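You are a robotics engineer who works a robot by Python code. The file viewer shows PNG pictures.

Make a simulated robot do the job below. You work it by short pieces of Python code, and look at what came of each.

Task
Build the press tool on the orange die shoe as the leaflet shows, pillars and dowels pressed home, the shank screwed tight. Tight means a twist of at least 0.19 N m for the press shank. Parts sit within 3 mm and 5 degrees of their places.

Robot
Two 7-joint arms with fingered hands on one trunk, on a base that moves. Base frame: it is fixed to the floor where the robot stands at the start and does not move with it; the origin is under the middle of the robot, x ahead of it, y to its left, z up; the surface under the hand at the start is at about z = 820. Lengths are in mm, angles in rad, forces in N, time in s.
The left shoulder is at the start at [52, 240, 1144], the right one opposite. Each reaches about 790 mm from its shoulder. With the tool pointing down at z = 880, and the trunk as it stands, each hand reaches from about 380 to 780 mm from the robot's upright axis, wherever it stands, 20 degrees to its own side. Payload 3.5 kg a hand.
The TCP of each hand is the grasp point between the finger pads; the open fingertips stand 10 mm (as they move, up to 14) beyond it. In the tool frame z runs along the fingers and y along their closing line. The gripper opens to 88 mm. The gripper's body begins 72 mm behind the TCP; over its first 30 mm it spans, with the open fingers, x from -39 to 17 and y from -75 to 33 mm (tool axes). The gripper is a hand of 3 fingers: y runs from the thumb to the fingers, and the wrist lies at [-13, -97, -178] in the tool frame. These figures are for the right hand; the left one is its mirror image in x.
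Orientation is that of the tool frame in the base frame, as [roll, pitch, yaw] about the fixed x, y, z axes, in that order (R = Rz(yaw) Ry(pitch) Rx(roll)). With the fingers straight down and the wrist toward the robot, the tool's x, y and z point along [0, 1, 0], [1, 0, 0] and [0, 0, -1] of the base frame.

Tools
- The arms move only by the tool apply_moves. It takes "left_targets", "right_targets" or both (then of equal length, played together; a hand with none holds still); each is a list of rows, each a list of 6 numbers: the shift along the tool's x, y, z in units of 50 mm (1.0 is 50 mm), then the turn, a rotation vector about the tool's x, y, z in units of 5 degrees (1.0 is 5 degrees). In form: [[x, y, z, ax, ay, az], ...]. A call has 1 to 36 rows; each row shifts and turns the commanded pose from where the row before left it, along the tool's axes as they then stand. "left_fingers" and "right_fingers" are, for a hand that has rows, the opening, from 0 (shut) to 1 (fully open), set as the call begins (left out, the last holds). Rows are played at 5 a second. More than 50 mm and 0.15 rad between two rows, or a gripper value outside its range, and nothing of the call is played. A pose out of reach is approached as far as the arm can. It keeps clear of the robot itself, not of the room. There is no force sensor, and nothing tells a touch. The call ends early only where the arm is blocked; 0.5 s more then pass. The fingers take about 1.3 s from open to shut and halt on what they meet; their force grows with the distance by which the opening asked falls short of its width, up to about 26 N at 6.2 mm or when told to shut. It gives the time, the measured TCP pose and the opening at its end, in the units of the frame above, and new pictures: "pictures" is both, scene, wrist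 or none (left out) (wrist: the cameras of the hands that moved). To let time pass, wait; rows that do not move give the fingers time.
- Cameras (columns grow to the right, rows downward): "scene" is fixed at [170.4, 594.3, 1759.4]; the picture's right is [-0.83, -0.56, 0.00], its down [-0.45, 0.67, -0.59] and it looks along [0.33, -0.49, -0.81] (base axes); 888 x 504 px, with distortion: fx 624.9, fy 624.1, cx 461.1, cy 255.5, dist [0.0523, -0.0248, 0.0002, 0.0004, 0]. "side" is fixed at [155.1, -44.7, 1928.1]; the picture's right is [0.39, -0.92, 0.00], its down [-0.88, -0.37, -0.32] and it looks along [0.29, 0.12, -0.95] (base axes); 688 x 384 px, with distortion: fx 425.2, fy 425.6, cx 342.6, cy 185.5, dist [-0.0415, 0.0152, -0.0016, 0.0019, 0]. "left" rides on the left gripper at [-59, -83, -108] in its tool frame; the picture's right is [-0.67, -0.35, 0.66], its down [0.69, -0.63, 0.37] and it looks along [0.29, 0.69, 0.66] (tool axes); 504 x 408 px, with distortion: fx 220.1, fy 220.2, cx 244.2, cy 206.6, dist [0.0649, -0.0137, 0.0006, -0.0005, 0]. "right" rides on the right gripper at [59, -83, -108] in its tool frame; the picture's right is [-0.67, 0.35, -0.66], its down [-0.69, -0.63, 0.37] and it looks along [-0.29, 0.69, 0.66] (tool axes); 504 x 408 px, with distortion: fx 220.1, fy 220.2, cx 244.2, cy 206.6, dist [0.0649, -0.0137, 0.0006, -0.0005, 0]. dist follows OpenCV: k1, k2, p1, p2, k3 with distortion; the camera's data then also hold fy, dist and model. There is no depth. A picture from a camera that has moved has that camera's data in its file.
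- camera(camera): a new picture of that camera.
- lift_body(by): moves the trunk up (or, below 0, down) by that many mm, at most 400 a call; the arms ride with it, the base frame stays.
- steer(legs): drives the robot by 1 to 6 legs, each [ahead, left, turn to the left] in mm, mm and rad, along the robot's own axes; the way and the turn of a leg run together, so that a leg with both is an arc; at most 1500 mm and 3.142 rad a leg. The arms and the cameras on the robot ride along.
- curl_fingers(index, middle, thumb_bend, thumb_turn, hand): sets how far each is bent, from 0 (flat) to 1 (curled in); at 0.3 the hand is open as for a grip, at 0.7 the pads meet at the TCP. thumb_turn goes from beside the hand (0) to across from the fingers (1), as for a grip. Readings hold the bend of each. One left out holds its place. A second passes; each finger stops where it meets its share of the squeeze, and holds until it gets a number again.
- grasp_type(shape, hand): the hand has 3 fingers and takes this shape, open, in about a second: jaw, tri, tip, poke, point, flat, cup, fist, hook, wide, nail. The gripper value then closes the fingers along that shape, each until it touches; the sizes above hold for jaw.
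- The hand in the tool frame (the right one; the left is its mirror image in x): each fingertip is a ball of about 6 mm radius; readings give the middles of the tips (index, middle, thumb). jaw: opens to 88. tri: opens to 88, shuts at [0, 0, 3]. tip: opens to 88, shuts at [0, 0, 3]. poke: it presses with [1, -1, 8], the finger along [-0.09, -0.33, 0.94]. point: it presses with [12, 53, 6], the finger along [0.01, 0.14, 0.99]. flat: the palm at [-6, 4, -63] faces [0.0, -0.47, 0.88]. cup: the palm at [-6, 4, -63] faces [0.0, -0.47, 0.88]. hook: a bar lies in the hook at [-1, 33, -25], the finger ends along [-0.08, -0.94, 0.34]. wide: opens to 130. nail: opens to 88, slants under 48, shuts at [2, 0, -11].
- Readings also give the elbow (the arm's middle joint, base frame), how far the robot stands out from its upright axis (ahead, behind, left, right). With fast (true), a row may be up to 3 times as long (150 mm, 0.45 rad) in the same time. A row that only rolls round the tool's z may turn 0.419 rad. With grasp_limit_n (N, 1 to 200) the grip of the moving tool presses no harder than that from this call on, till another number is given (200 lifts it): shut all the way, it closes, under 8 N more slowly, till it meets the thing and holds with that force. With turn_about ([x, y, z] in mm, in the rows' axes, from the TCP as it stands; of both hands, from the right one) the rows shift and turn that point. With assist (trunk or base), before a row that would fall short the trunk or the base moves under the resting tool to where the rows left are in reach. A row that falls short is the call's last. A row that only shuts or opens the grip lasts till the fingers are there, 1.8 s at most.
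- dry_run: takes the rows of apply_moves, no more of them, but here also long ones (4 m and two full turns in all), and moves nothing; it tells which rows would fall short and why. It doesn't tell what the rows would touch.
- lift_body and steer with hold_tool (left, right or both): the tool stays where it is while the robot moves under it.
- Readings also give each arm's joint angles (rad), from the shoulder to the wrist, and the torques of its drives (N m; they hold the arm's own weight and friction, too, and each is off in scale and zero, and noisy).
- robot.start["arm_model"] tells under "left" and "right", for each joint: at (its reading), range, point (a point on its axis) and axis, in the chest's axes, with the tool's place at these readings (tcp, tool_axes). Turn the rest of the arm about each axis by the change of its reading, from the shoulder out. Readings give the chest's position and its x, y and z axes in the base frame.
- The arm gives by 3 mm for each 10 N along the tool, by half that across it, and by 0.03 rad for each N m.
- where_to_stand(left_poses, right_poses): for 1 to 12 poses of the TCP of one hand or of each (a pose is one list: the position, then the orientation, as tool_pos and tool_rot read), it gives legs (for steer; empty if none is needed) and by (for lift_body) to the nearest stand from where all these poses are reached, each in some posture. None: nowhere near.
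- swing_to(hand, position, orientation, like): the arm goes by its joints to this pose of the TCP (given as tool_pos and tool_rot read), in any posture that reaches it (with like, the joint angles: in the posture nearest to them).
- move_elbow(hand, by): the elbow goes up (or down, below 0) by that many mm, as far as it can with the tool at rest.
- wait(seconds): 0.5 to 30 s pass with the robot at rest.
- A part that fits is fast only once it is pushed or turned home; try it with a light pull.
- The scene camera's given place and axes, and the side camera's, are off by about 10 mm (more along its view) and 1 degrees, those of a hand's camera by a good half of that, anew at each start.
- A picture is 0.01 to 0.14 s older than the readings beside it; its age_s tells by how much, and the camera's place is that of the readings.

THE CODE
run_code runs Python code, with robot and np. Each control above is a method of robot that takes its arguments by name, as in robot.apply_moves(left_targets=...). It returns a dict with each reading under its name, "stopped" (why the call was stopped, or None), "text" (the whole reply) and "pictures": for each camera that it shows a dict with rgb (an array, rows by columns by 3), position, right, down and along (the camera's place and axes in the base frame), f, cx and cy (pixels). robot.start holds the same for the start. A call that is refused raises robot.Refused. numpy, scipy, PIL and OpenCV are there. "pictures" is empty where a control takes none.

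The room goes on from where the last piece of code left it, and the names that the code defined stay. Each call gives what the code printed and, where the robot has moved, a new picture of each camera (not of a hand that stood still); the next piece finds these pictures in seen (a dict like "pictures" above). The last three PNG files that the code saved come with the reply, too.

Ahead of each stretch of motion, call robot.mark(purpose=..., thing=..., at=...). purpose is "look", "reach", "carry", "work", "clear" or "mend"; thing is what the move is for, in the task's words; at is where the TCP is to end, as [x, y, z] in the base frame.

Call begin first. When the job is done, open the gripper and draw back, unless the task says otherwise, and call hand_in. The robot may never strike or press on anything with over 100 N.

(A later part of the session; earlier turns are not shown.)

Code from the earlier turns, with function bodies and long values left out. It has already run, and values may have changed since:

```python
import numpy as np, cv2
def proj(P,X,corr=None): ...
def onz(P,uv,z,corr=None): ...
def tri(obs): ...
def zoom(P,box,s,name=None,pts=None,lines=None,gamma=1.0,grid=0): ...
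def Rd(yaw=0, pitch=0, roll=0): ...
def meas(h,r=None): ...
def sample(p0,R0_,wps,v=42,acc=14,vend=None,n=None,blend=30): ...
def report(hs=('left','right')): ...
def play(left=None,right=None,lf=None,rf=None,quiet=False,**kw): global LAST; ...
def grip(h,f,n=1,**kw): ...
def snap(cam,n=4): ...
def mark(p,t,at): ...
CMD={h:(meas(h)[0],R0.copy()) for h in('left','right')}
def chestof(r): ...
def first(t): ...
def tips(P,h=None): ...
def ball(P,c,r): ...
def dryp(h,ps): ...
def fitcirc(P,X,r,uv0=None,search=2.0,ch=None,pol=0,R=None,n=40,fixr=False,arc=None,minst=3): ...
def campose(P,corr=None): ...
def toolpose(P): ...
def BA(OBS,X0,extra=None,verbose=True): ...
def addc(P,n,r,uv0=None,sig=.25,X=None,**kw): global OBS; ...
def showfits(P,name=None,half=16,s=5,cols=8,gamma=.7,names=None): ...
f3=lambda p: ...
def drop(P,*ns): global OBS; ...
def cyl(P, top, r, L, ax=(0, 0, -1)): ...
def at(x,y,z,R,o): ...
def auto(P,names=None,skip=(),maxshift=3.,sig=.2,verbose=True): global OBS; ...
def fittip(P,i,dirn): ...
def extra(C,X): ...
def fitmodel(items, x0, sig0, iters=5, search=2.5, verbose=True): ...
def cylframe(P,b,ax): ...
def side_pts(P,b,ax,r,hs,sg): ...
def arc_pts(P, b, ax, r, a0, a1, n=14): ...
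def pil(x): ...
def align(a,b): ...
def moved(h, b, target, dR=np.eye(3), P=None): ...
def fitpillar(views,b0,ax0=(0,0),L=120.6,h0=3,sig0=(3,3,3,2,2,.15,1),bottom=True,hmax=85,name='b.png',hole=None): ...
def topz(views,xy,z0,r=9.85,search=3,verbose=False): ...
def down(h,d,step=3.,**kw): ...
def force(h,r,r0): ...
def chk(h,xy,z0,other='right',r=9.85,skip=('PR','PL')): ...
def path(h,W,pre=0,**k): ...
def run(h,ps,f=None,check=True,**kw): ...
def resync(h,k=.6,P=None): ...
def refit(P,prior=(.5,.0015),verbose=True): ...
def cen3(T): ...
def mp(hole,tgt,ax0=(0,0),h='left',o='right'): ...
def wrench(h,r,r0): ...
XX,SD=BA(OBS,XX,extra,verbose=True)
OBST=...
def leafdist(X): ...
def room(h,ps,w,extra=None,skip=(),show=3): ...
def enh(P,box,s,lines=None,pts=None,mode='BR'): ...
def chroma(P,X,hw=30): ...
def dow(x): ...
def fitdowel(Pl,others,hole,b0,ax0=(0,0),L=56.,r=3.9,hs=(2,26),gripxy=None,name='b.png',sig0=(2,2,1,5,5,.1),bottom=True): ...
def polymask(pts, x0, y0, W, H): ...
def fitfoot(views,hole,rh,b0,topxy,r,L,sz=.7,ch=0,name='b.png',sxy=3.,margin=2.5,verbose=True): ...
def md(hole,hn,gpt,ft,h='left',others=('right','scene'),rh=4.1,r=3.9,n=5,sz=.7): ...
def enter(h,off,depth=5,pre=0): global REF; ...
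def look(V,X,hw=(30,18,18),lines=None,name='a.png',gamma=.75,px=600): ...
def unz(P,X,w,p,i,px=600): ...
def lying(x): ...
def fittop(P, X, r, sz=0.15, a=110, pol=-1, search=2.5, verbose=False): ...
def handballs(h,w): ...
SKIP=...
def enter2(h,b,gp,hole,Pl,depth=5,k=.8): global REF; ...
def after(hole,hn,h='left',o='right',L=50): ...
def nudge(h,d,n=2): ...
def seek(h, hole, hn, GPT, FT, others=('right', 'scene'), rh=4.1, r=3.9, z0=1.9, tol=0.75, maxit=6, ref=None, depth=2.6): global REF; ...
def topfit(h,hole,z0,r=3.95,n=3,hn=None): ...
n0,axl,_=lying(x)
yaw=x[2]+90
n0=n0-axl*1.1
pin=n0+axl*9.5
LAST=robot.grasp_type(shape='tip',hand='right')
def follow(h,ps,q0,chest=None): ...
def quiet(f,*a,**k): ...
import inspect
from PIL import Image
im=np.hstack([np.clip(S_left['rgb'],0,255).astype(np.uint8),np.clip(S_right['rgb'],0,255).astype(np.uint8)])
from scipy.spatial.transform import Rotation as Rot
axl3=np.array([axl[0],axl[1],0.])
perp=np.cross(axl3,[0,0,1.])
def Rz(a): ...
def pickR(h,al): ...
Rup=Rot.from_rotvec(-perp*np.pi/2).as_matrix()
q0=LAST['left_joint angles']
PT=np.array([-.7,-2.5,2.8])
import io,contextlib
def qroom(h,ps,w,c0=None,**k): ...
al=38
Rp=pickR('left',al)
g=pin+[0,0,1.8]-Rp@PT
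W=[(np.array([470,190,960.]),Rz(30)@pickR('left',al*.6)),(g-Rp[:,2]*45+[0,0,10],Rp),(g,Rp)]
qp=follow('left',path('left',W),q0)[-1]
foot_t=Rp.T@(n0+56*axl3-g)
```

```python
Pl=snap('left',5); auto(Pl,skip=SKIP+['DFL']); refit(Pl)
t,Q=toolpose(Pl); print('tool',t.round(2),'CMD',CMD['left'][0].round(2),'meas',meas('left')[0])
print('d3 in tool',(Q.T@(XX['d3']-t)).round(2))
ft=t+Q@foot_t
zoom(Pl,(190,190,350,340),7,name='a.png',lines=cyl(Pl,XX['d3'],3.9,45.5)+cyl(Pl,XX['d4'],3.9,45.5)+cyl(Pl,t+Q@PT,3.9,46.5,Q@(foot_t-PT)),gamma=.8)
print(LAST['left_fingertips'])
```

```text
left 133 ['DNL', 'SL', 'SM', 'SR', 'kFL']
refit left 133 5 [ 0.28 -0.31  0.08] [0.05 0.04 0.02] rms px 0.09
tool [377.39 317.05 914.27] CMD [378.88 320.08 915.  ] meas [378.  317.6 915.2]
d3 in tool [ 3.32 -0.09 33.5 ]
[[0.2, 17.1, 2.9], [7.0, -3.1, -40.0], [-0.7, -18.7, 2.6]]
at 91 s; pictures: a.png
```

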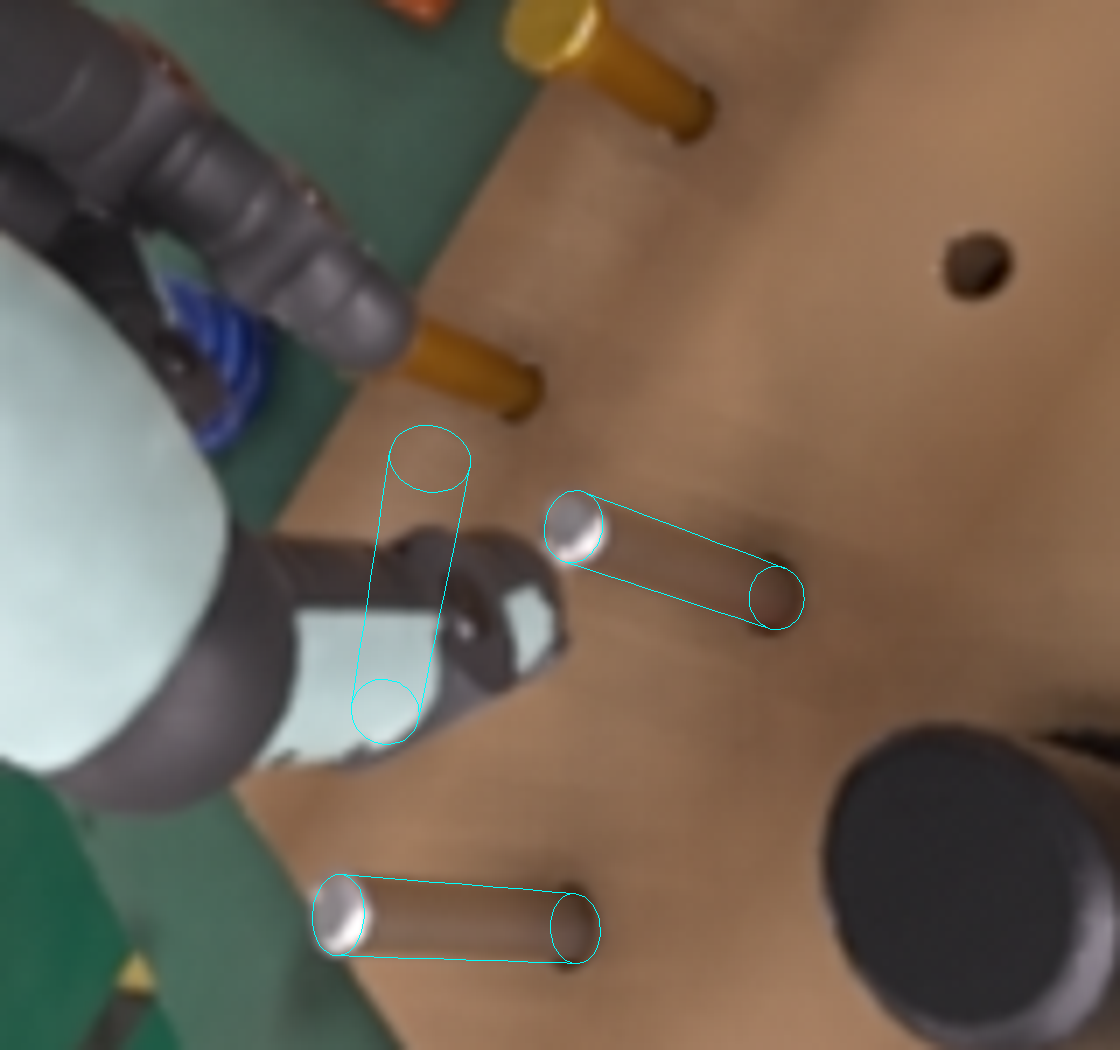

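```python
def lsnap(h='left',n=4,skip=(),v=False):
    P=snap(h,n); auto(P,skip=SKIP+list(skip),verbose=v); refit(P,verbose=v); return P
SKIP=['PR','PL','DNR','DFR','DFL']
R=CMD['left'][1]; err=t-CMD['left'][0]
tg=np.r_[XX['d3'][:2],875.]-R@[-.5,-2.4,0]
mark('reach','dowel',tg)
ps=path('left',[(tg-.4*err+[0,0,12],R),(tg-.4*err,R)],v=20)
run('left',ps)
Pl=lsnap(v=True); t,Q=toolpose(Pl); print('d3 in tool',(Q.T@(XX['d3']-t)).round(2),t.round(1))
zoom(Pl,(190,190,350,340),6,name='a.png',lines=cyl(Pl,XX['d3'],3.9,45.5),gamma=.8)
```

```text
left t 92.0 pos [381.9 321.9 876.7] meas-cmd [0.  1.2 1.4] rot err deg [-0.04 -0.08 -0.2 ] w 21.8 tips [[0.2, 17.1, 2.9], [7.0, -3.1, -40.0], [-0.7, -18.7, 2.6]]
   q [0.187, 1.726, -0.476, 2.316, 1.138, -0.663, 0.815] tau [4.92, 8.36, 4.96, 0.32, -0.04, 0.39, 0.04] elb [95.9, 538.7, 1177.6] chest [15.2, 1.6, 1148.8]
left 134 ['DNL', 'SL', 'SM', 'SR']
refit left 134 4 [ 0.56 -0.2  -0.08] [0.04 0.07 0.01] rms px 0.15
d3 in tool [-2.1  -1.57 -5.41] [381.2 321.3 875.4]
at 92 s; pictures: scene, left, side, a.png
```

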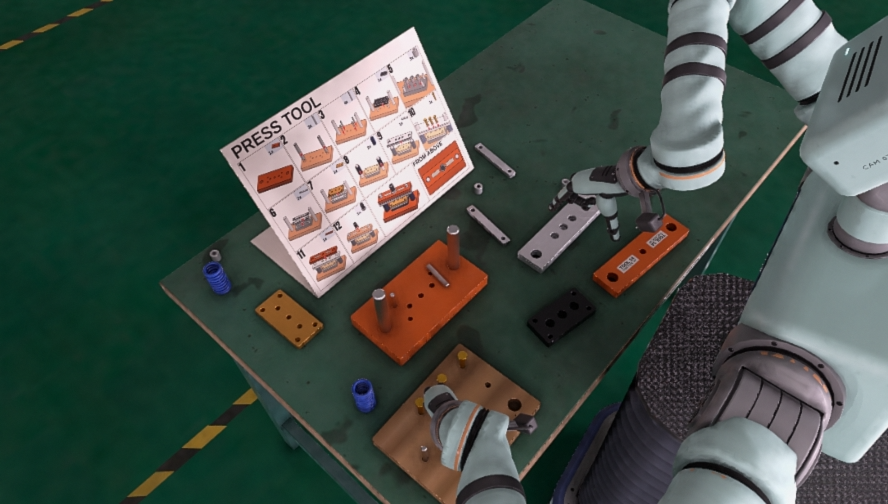

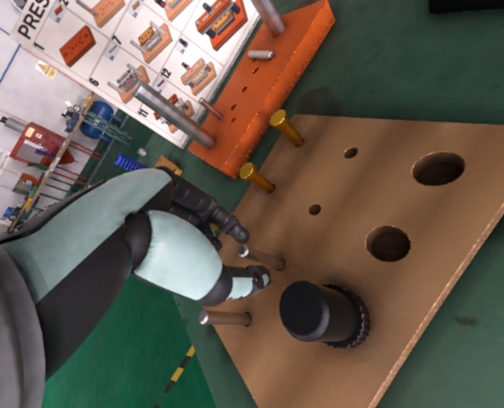

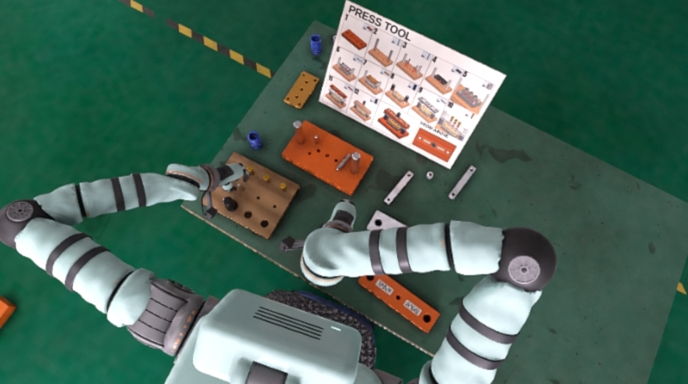

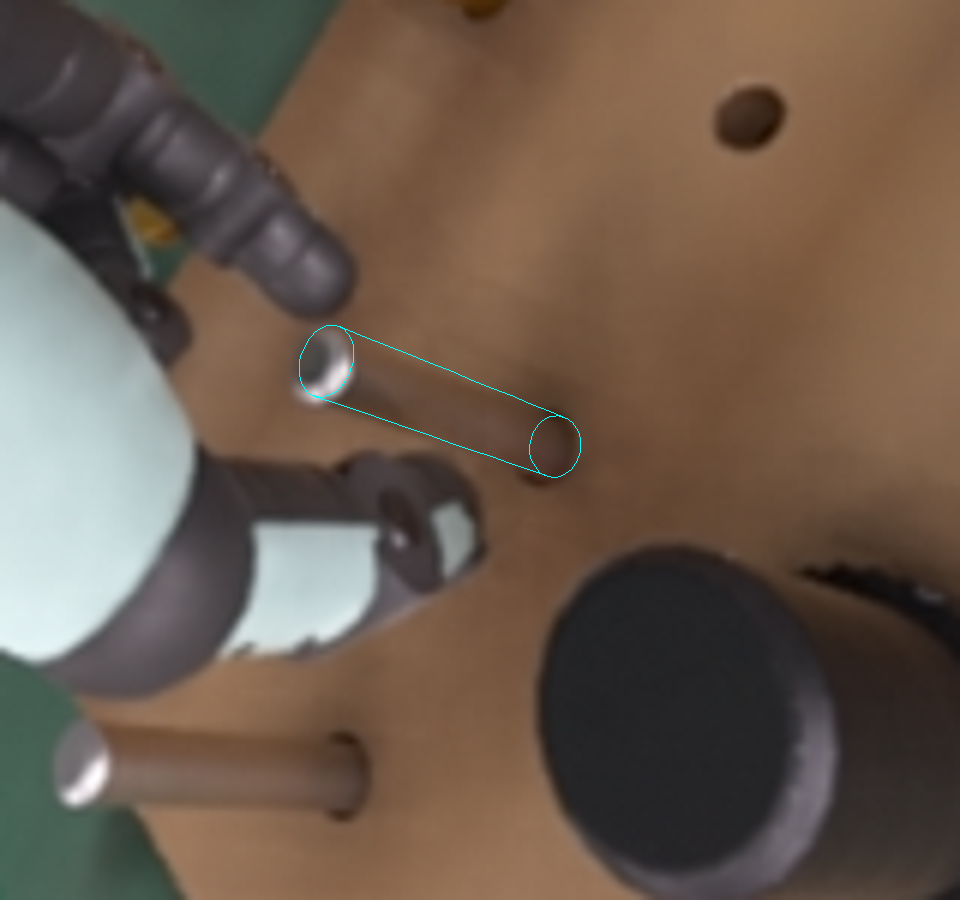

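```python
x,E=fittop(Pl,XX['d3'],3.6,verbose=True); print('top in tool',(Q.T@(x[:3]-t)).round(2))
it=[(Pl,lambda P,x,sg=sg:side_pts(P,np.r_[x[:2],835.3],np.array([0,0,1.]),3.9,np.arange(4,42,2.),sg),dict(minst=2)) for sg in(1,-1)]
x2,E2=fitmodel(it,XX['d3'][:2],[1.5,1.5]); print((Q.T@(np.r_[x2,880.8]-t)).round(2))
```

```text
fit [379.35 320.78 880.78   4.12] sd [0.19 0.08 0.15 0.07]
    left 28 / 36 med -0.01 mad 0.22
top in tool [-1.26 -1.45 -5.42]
fit [380.12 320.85] sd [1.  0.2]
    left 18 / 19 med 0.03 mad 0.11
    left 19 / 19 med 0.01 mad 0.12
[-0.87 -0.77 -5.43]
at 92 s; pictures: none, as the robot has not moved
```

```python
grip('left',0,7,grasp_limit_n=6)
Pl=lsnap(); t,Q=toolpose(Pl)
zoom(Pl,(190,190,350,340),6,name='a.png',lines=cyl(Pl,XX['d3'],3.9,45.5)+cyl(Pl,t+Q@PT,3.9,46.5,Q@(foot_t-PT)),gamma=.8)
```

```text
left t 94.4 pos [381.9 321.9 876.9] meas-cmd [0.  1.2 1.6] rot err deg [-0.04 -0.08 -0.2 ] w 3.5 tips [[-1.5, 7.1, 3.8], [7.5, -2.5, -49.1], [-0.6, -7.3, 1.8]]
   q [0.187, 1.726, -0.476, 2.316, 1.138, -0.663, 0.817] tau [5.62, 8.93, 5.02, 0.17, 0.02, 0.35, 0.03] elb [95.9, 538.7, 1177.6] chest [15.0, 1.4, 1148.8]
at 94 s; pictures: scene, left, side, a.png
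```

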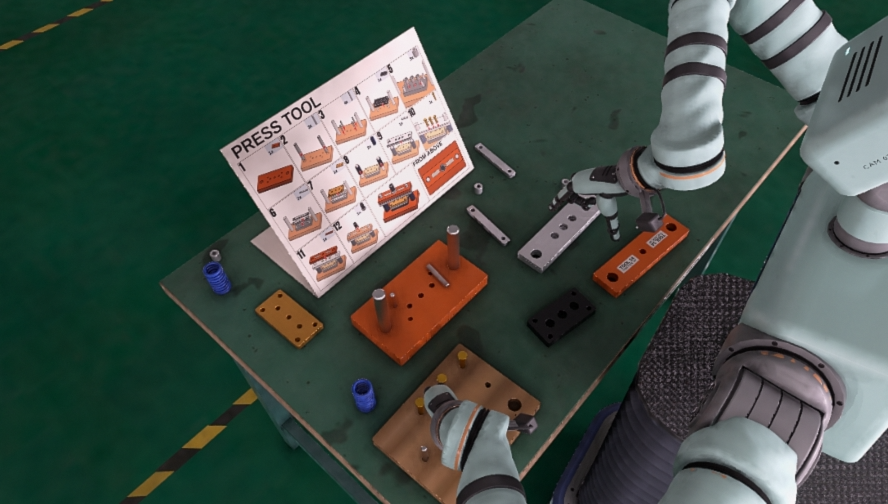

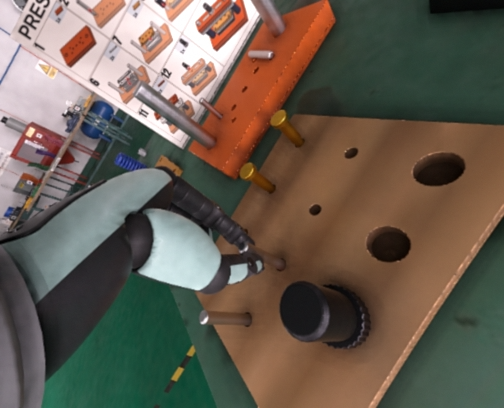

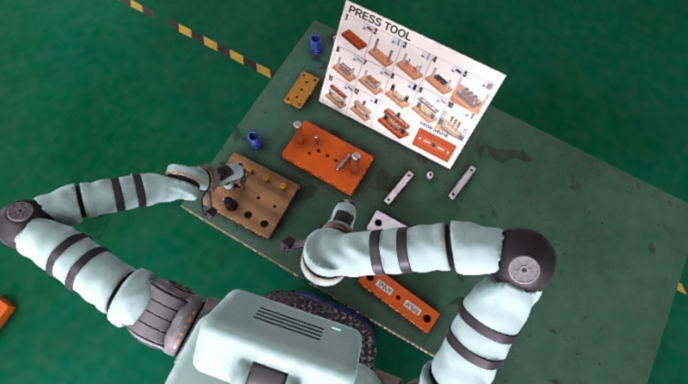

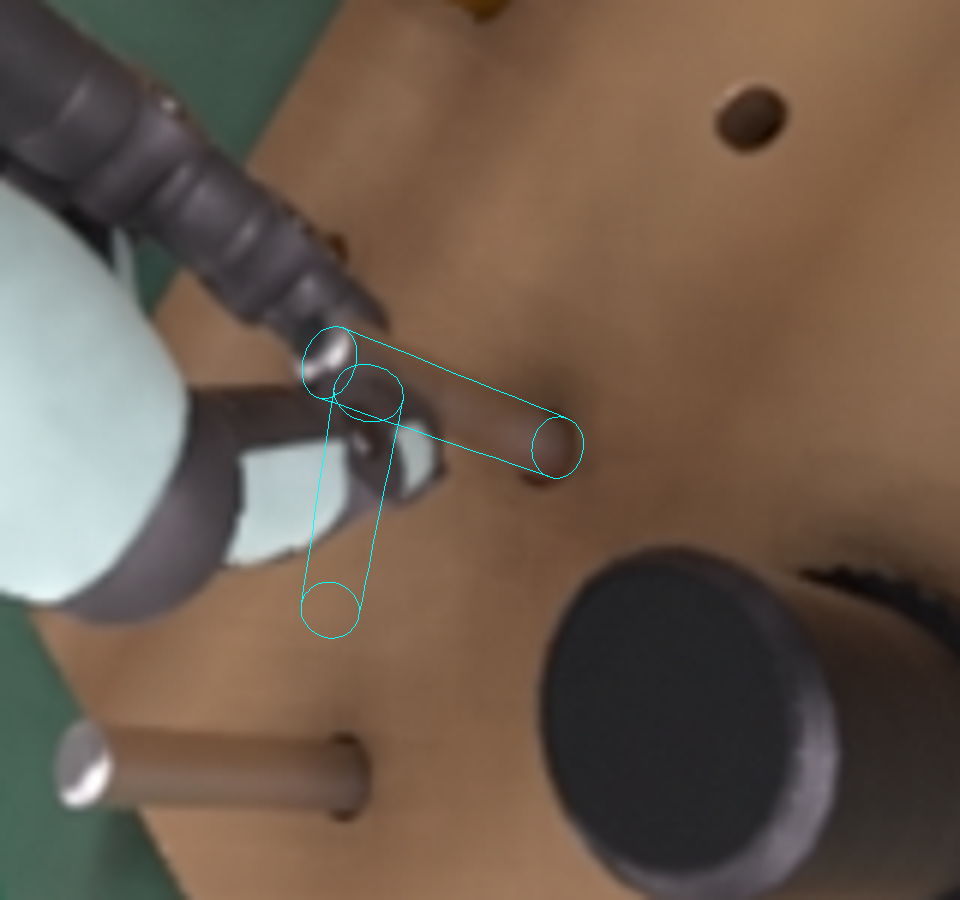

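```python
GPT=np.array([-1,-2.0,3.]); FT=np.array([-.9,-2.5,49.5])
c,R=CMD['left']; Ri=Rd(-33); hole=XX['DNL']
tg=hole+[0,0,7]-Ri@FT
W=[(c+[0,0,16],R),(c+[0,0,70],R,25),(np.r_[tg[:2]+[-12,4],945],Ri,25),(tg+[0,0,12],Ri),(tg,Ri)]
ps=[(c+[0,0,z],R) for z in (3,9,17)]+sample(c+[0,0,17],R,W[1:],v=36)
ex=np.array([[-1,-2.5,z,4] for z in (20,35,46)],float)
OBST.pop('d3',None)
print(len(ps)); room('left',ps,8,extra=ex); room('left',[(tg,Ri),(tg-[0,0,20],Ri)],20)
mark('carry','dowel',tg)
r=run('left',ps)
REF=LAST
b,gp,Pl,V=md(hole,'DNL',GPT,FT)
look(V,hole+[0,0,22],hw=(36,20,22),lines=lambda P:cyl(P,b,3.9,50,gp-b))
```

```text
14
room [('sh', 16.4), ('pilL', 16.9), ('pu3', 20.8)]
room [('pu2', 7.9), ('DFL', 9.8), ('pilL', 16.8)]
left t 97.7 pos [541.  194.9 901.1] meas-cmd [-0.8  1.1  0.1] rot err deg [-0.27  0.   -0.28] w 0.0 tips [[-1.8, 7.5, 4.0], [7.6, -2.8, -47.7], [0.9, -8.4, 2.9]]
   q [0.897, 1.026, -0.714, 1.843, 1.424, -1.272, 0.667] tau [11.14, 6.5, 6.24, 1.74, -0.04, 0.42, 0.05] elb [254.4, 456.4, 1052.4] chest [16.6, 1.7, 1147.8]
refit left 136 7 [ 0.85 -0.68 -0.85] [-0.06 -0.01 -0.03] rms px 0.11
refit right 137 16 [-0.14 -0.28  0.41] [ 0.03 -0.01 -0.03] rms px 0.10
foot-hole [-1.07  0.03  3.72] sd [0.52 0.12 0.74] views [-0.33  0.05  0.96 -0.02 -0.35  0.52 -0.02  0.21  1.5 ] cost 66/293
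tilt % [-1.6  0.5] foot in tool [-0.56 -1.31 52.64]
at 98 s; pictures: scene, left, side, b.png, a.png
```

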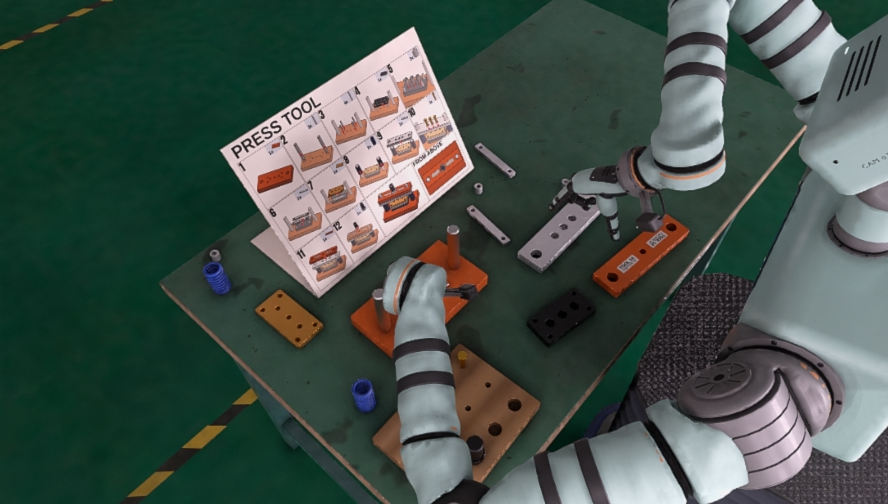

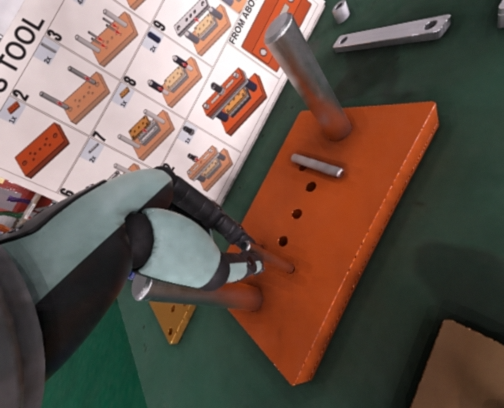

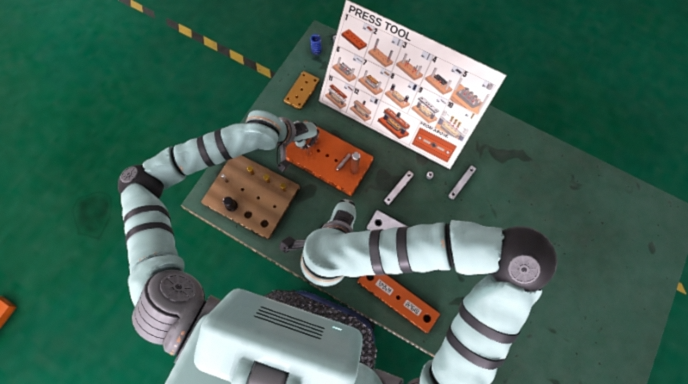

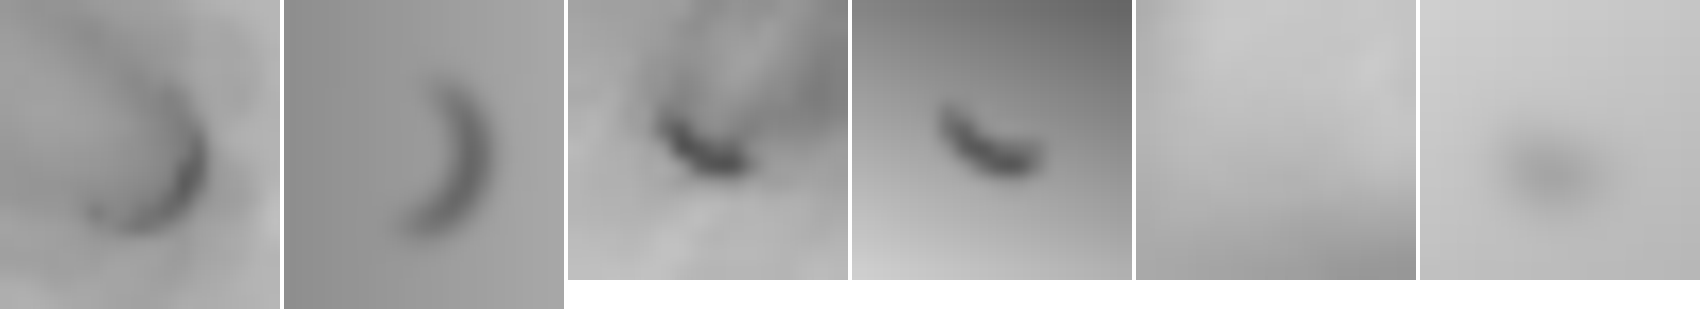

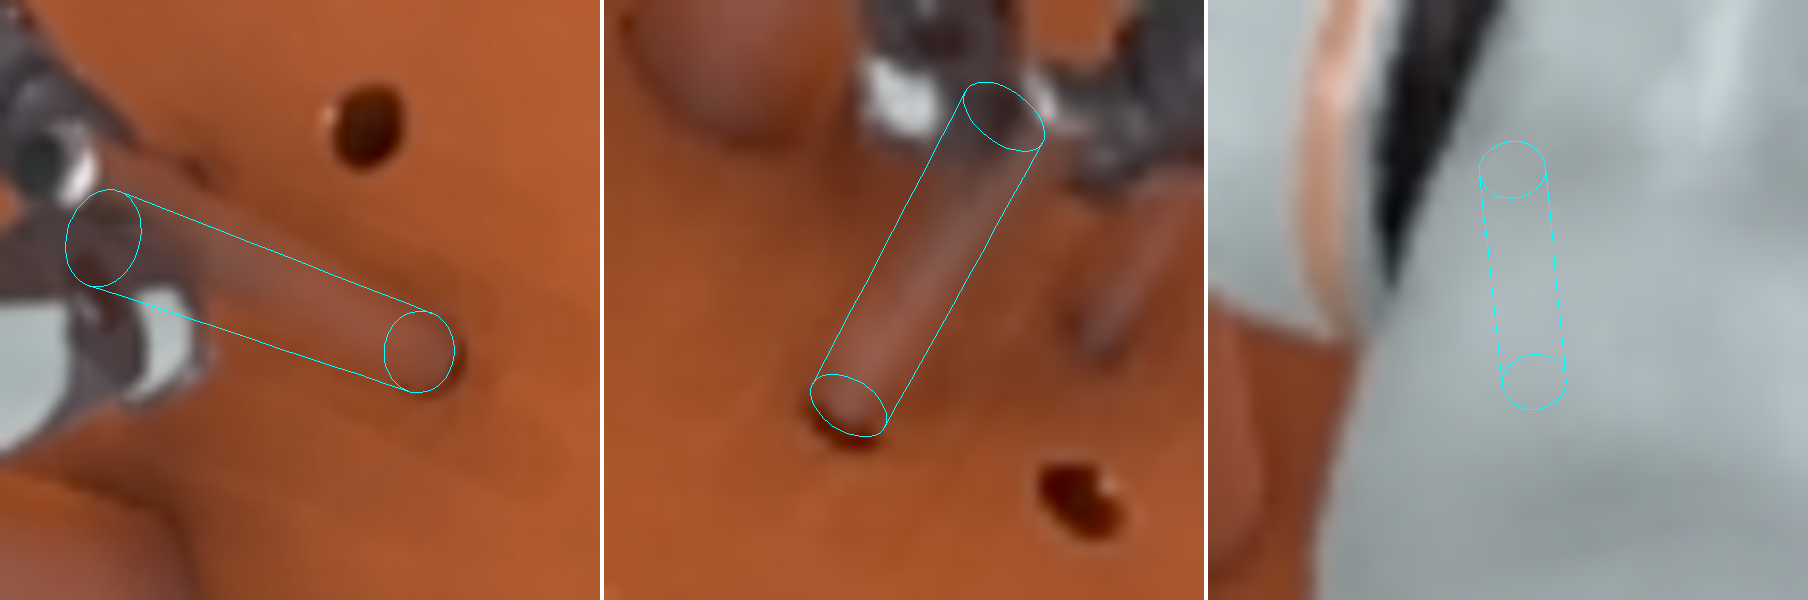

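```python
Pl,Pr=V[0],V[1]; t,Q=toolpose(Pl)
look(V[:2],hole+[0,0,45],hw=(30,15),px=900,gamma=.7)
def dow(x):
    b=x[:3]; ax=np.array([x[3]/100,x[4]/100,1.]); return b,ax/np.linalg.norm(ax)
print(LAST['left_fingertips'],LAST['left_bend'])
print('tips',tips(Pl).round(1),'t',t.round(1))
for P,w,k in((Pl,30,0),(Pr,15,1)):
    u=proj(P,hole+[0,0,45]).round(); print(P['name'],'origin',u-w,'scale',450/w, campose(P)[0].round(0))
```

```text
[[-1.8, 7.5, 4.0], [7.6, -2.8, -47.7], [0.9, -8.4, 2.9]] [0.67, 0.99, 0.7, 1.0]
tips [[546.3 189.3 897.1]
 [542.8 203.  948.8]
 [534.5 200.2 898.2]] t [539.6 194.5 900.8]
left origin [227. 226.] scale 15.0 [ 436.  189. 1011.]
right origin [128.  96.] scale 30.0 [ 255.   88. 1174.]
at 98 s; pictures: a.png
```

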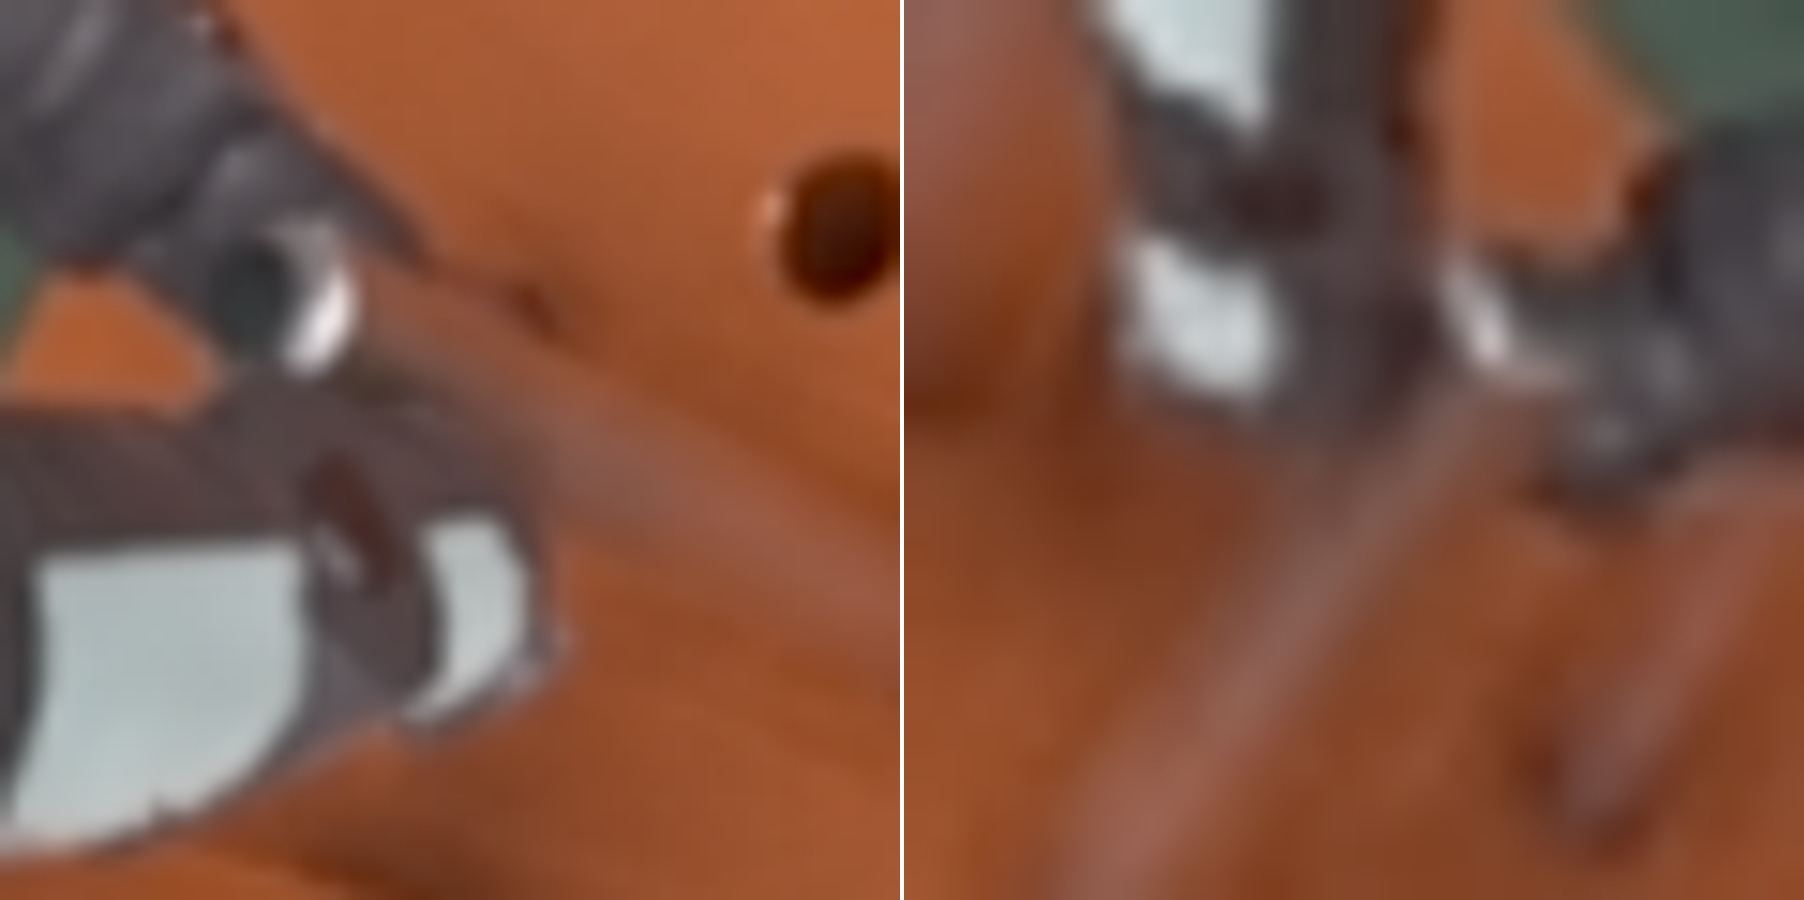

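```python
uL=np.array([227+280/15-.5,226+298/15-.5]); uR=np.array([128+631/30-.5,96+310/30-.5])
print(tri([(Pl,uL),(Pr,uR)]))
for z in (902,903,904,905,906): 
    X=onz(Pl,uL,z); print(z,X.round(1),'tool',(Q.T@(X-t)).round(1),'right px',(proj(Pr,X)-uR).round(2),'len',np.linalg.norm(X-b).round(1),'lean%',((X-b)/(X-b)[2]*100)[:2].round(1))
```

```text
(array([537.40313716, 190.78979533, 906.35822329]), array([-0.09, -0.05, -0.2 ,  0.14]))
902 [541.5 190.9 902. ] tool [-1.9  3.6 -1.1] right px [0.44 1.1 ] len 54.0 lean% [ 6.3 -6.7]
903 [540.6 190.9 903. ] tool [-2.5  2.8 -2.1] right px [0.28 0.89] len 55.0 lean% [ 4.4 -6.6]
904 [539.6 190.8 904. ] tool [-3.   2.  -3.1] right px [0.13 0.67] len 55.9 lean% [ 2.6 -6.5]
905 [538.6 190.8 905. ] tool [-3.6  1.2 -4.1] right px [-0.03  0.46] len 56.9 lean% [ 0.9 -6.4]
906 [537.7 190.8 906. ] tool [-4.1  0.4 -5.1] right px [-0.19  0.24] len 57.9 lean% [-0.8 -6.3]
at 98 s; pictures: none, as the robot has not moved
```

```python
top=onz(Pl,uL,905.5)
for sz,zz in ((.7,6.5),(3,6.5)):
    b=fitfoot(V[:2],hole,4.1,hole+[-2,0,zz],top,3.9,40,sz=sz); print('tool',(Q.T@(b-t)).round(2),'len',np.linalg.norm(top-b).round(1),'lean',((top-b)/(top-b)[2]*100)[:2].round(1))
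```

```text
foot-hole [-2.93 -0.19  6.27] sd [0.42 0.1  0.57] views [-0.38  0.01  0.83 -0.05 -0.21  0.57] cost 39/228
tool [-1.77 -2.73 50.1 ] len 54.9 lean [ 3.4 -6.3]
foot-hole [-2.8  -0.18  6.09] sd [0.58 0.11 0.82] views [-0.38  0.01  0.84 -0.04 -0.22  0.57] cost 39/228
tool [-1.7  -2.64 50.27] len 55.1 lean [ 3.1 -6.3]
at 98 s; pictures: b.png
```

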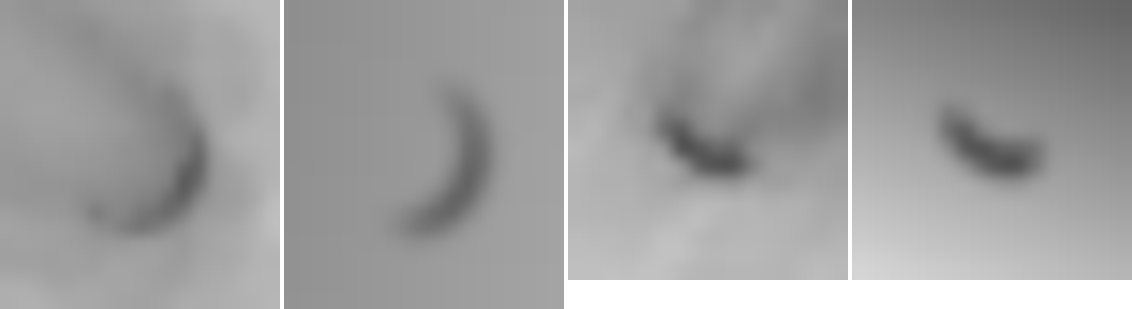

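```python
FT=Q.T@(b-t); GPT=Q.T@(top+(b-top)*8/55-t); print(FT,GPT)
ax=(top-b)/np.linalg.norm(top-b); dR=align(ax,np.array([0,0,1.]))
c2,R2=moved('left',b,hole+[0,0,3.2],dR,Pl)
c2=c2+.3*(t-CMD['left'][0])*[1,1,0]
mark('carry','dowel',c2)
ps=path('left',[(c2,R2)],v=3)
c,R=CMD['left']; ps=[(c+(c2-c)*s,Rot.from_rotvec(Rot.from_matrix(dR).as_rotvec()*s).as_matrix()@R) for s in(.4,.8,1)]
room('left',ps,8); run('left',ps,quiet=True); print(LAST['left_fingertips'],force('left',LAST,REF))
if abs(force('left',LAST,REF)[2])<1.0: REF=LAST
ok,V=seek('left',hole,'DNL',GPT,FT,others=('right',),maxit=4)
print(ok,LAST['left_fingertips'])
V=after(hole,'DNL')
```

```text
[-1.69735114 -2.63764499 50.27490104] [-3.55056053  0.33522071  3.34609244]
room [('pilL', 12.0), ('DFL', 20.5), ('pu1', 93.6)]
[[-1.8, 7.5, 4.0], [6.9, -2.2, -45.6], [0.9, -8.4, 2.9]] [ 0.5 -0.1 -0.2]
0 F [0. 0. 0.] foot [-0.04 -0.14  4.12] free foot [ 0.28 -0.03  3.62]
   move [ 0.02  0.06 -4.57]
1 in: F [-0.7  0.6  1.1] free [ 0.39  0.49 -1.11]
True [[-1.8, 7.5, 4.0], [6.9, -2.2, -45.6], [0.9, -8.4, 2.9]]
at 99 s; pictures: scene, left, side, b.png, a.png
```

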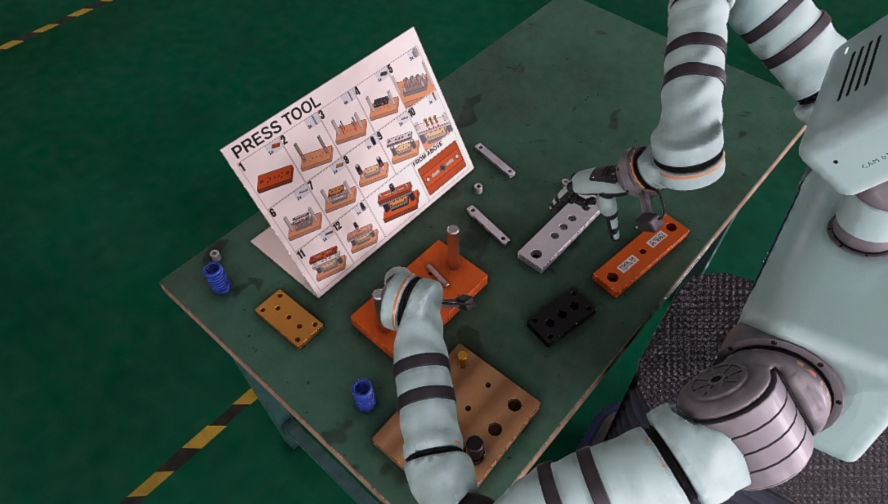

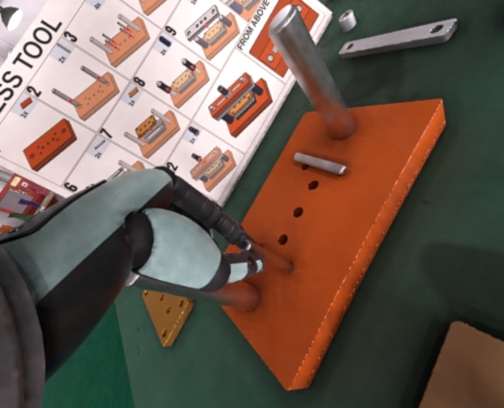

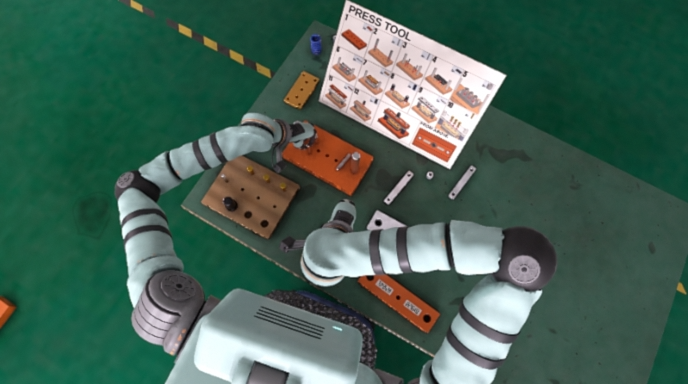

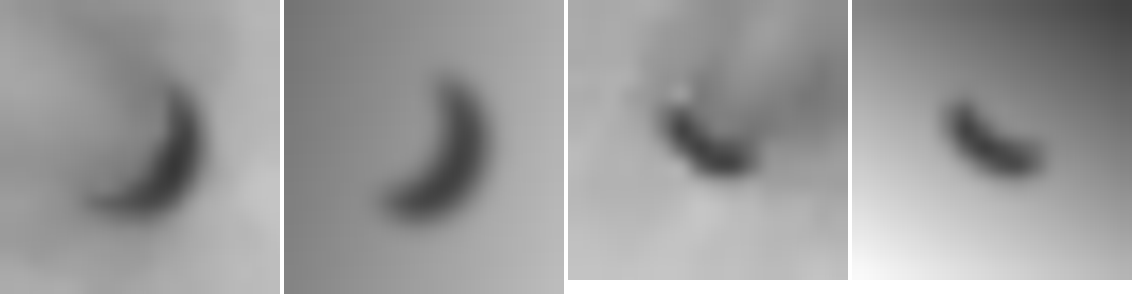

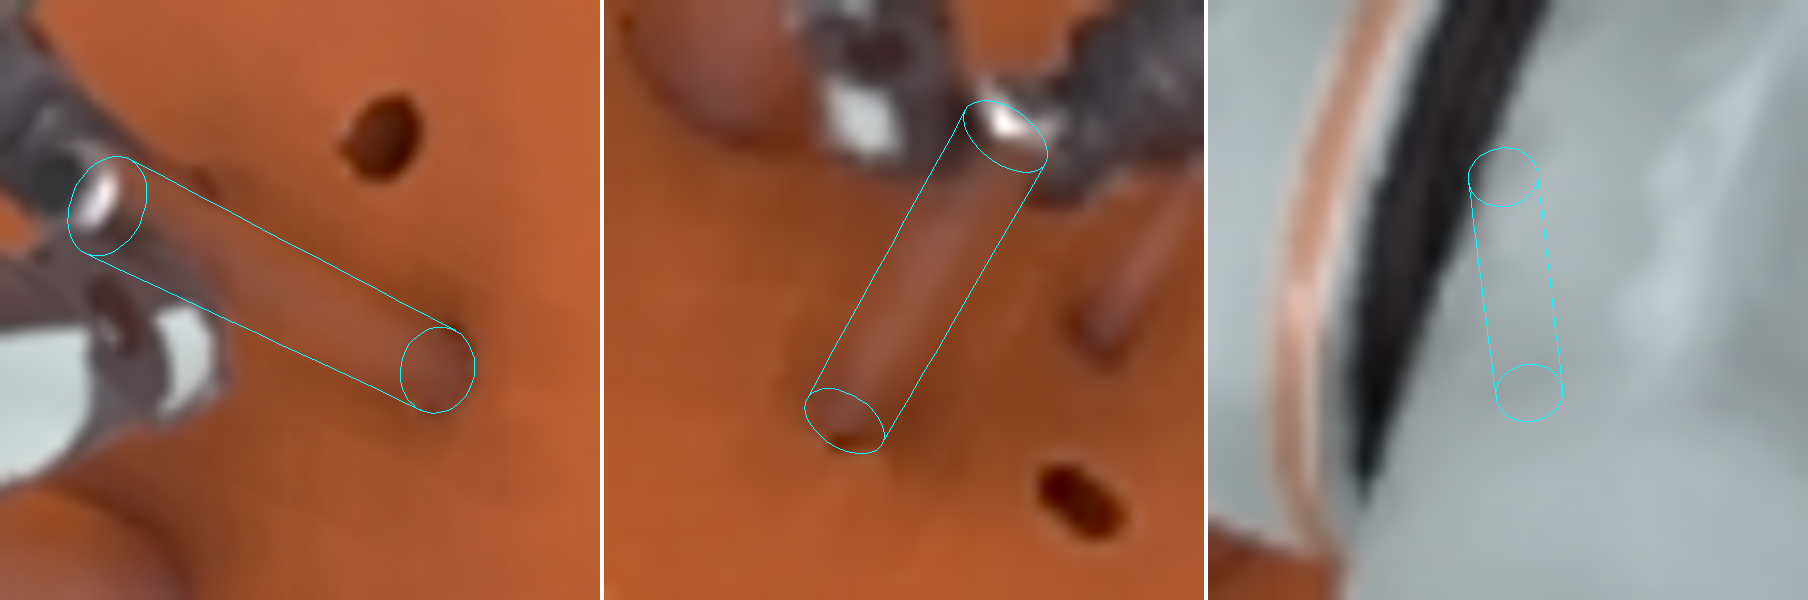

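```python
mark('work','dowel',CMD['left'][0]-[0,0,10])
c,R=CMD['left']
ps=[(c+np.array([-.3,-.4,0])*min(1,(i+1)/2)-[0,0,2.5*(i+1)],R) for i in range(4)]
room('left',ps,20)
play(left=ps); print(force('left',LAST,REF))
Pl,z=topfit('left',hole,888,hn='DNL')
V=after(hole,'DNL',L=z-844.5)
```

```text
room [('DFL', 10.2), ('pilL', 12.0), ('pu1', 82.7)]
left t 100.7 pos [543.  197.1 883.3] meas-cmd [ 0.9  0.1 -0.2] rot err deg [ 0.2  -0.14 -0.1 ] w 1.9 tips [[-1.5, 4.7, 2.7], [6.9, -2.2, -45.6], [-1.0, -7.6, 2.1]]
   q [0.82, 1.018, -0.682, 1.827, 1.372, -1.154, 0.592] tau [10.37, 4.93, 5.25, 1.95, 0.23, 0.54, 0.06] elb [242.7, 458.3, 1039.0] chest [16.3, 1.9, 1147.8]
[-0.9  2.4  3. ]
  tcp z 884.5 top 888.8 force [-0.9  2.4  3. ] tips [[-1.5, 4.7, 2.7], [6.9, -2.2, -45.6], [-1.0, -7.6, 2.1]]
at 101 s; pictures: scene, left, side, a.png
```

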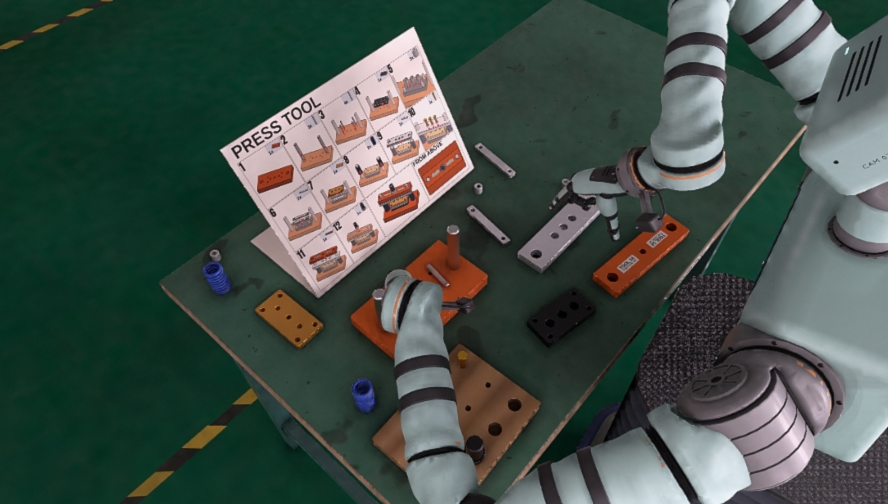

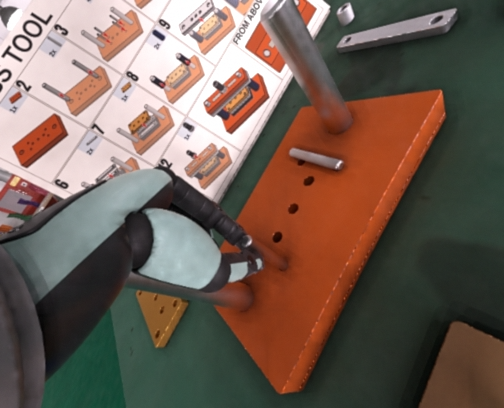

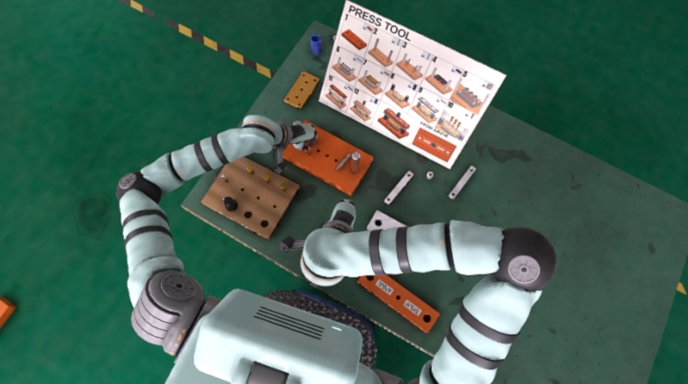

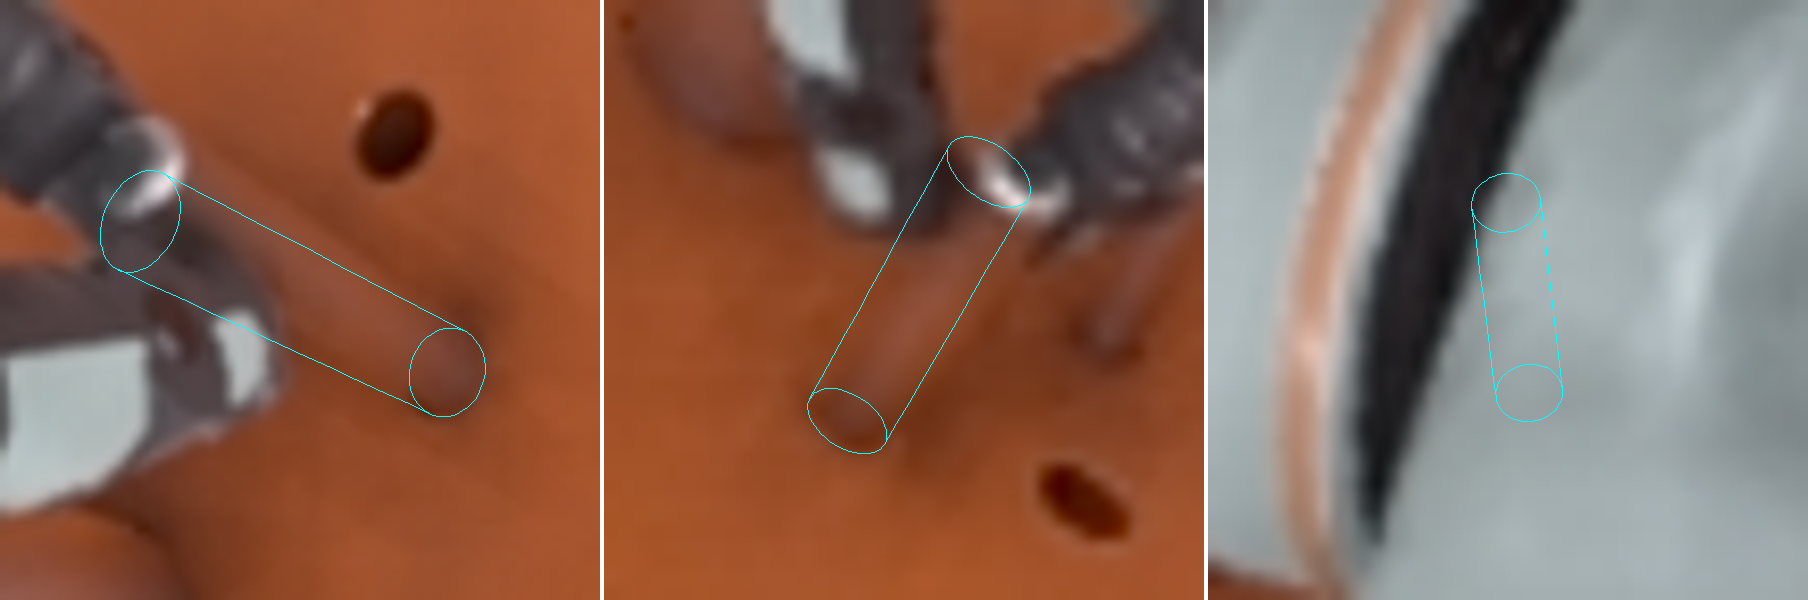

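```python
Pl,Pr=V[0],V[1]; t,Q=toolpose(Pl)
look(V[:2],hole+[0,0,25],hw=(36,15),px=900,gamma=.7)
for P,w,k in((Pl,36,0),(Pr,15,1)):
    u=proj(P,hole+[0,0,25]).round(); print(P['name'],'origin',u-w,'scale',450/w)
```

```text
left origin [228. 220.] scale 12.5
right origin [124. 104.] scale 30.0
at 101 s; pictures: a.png
```

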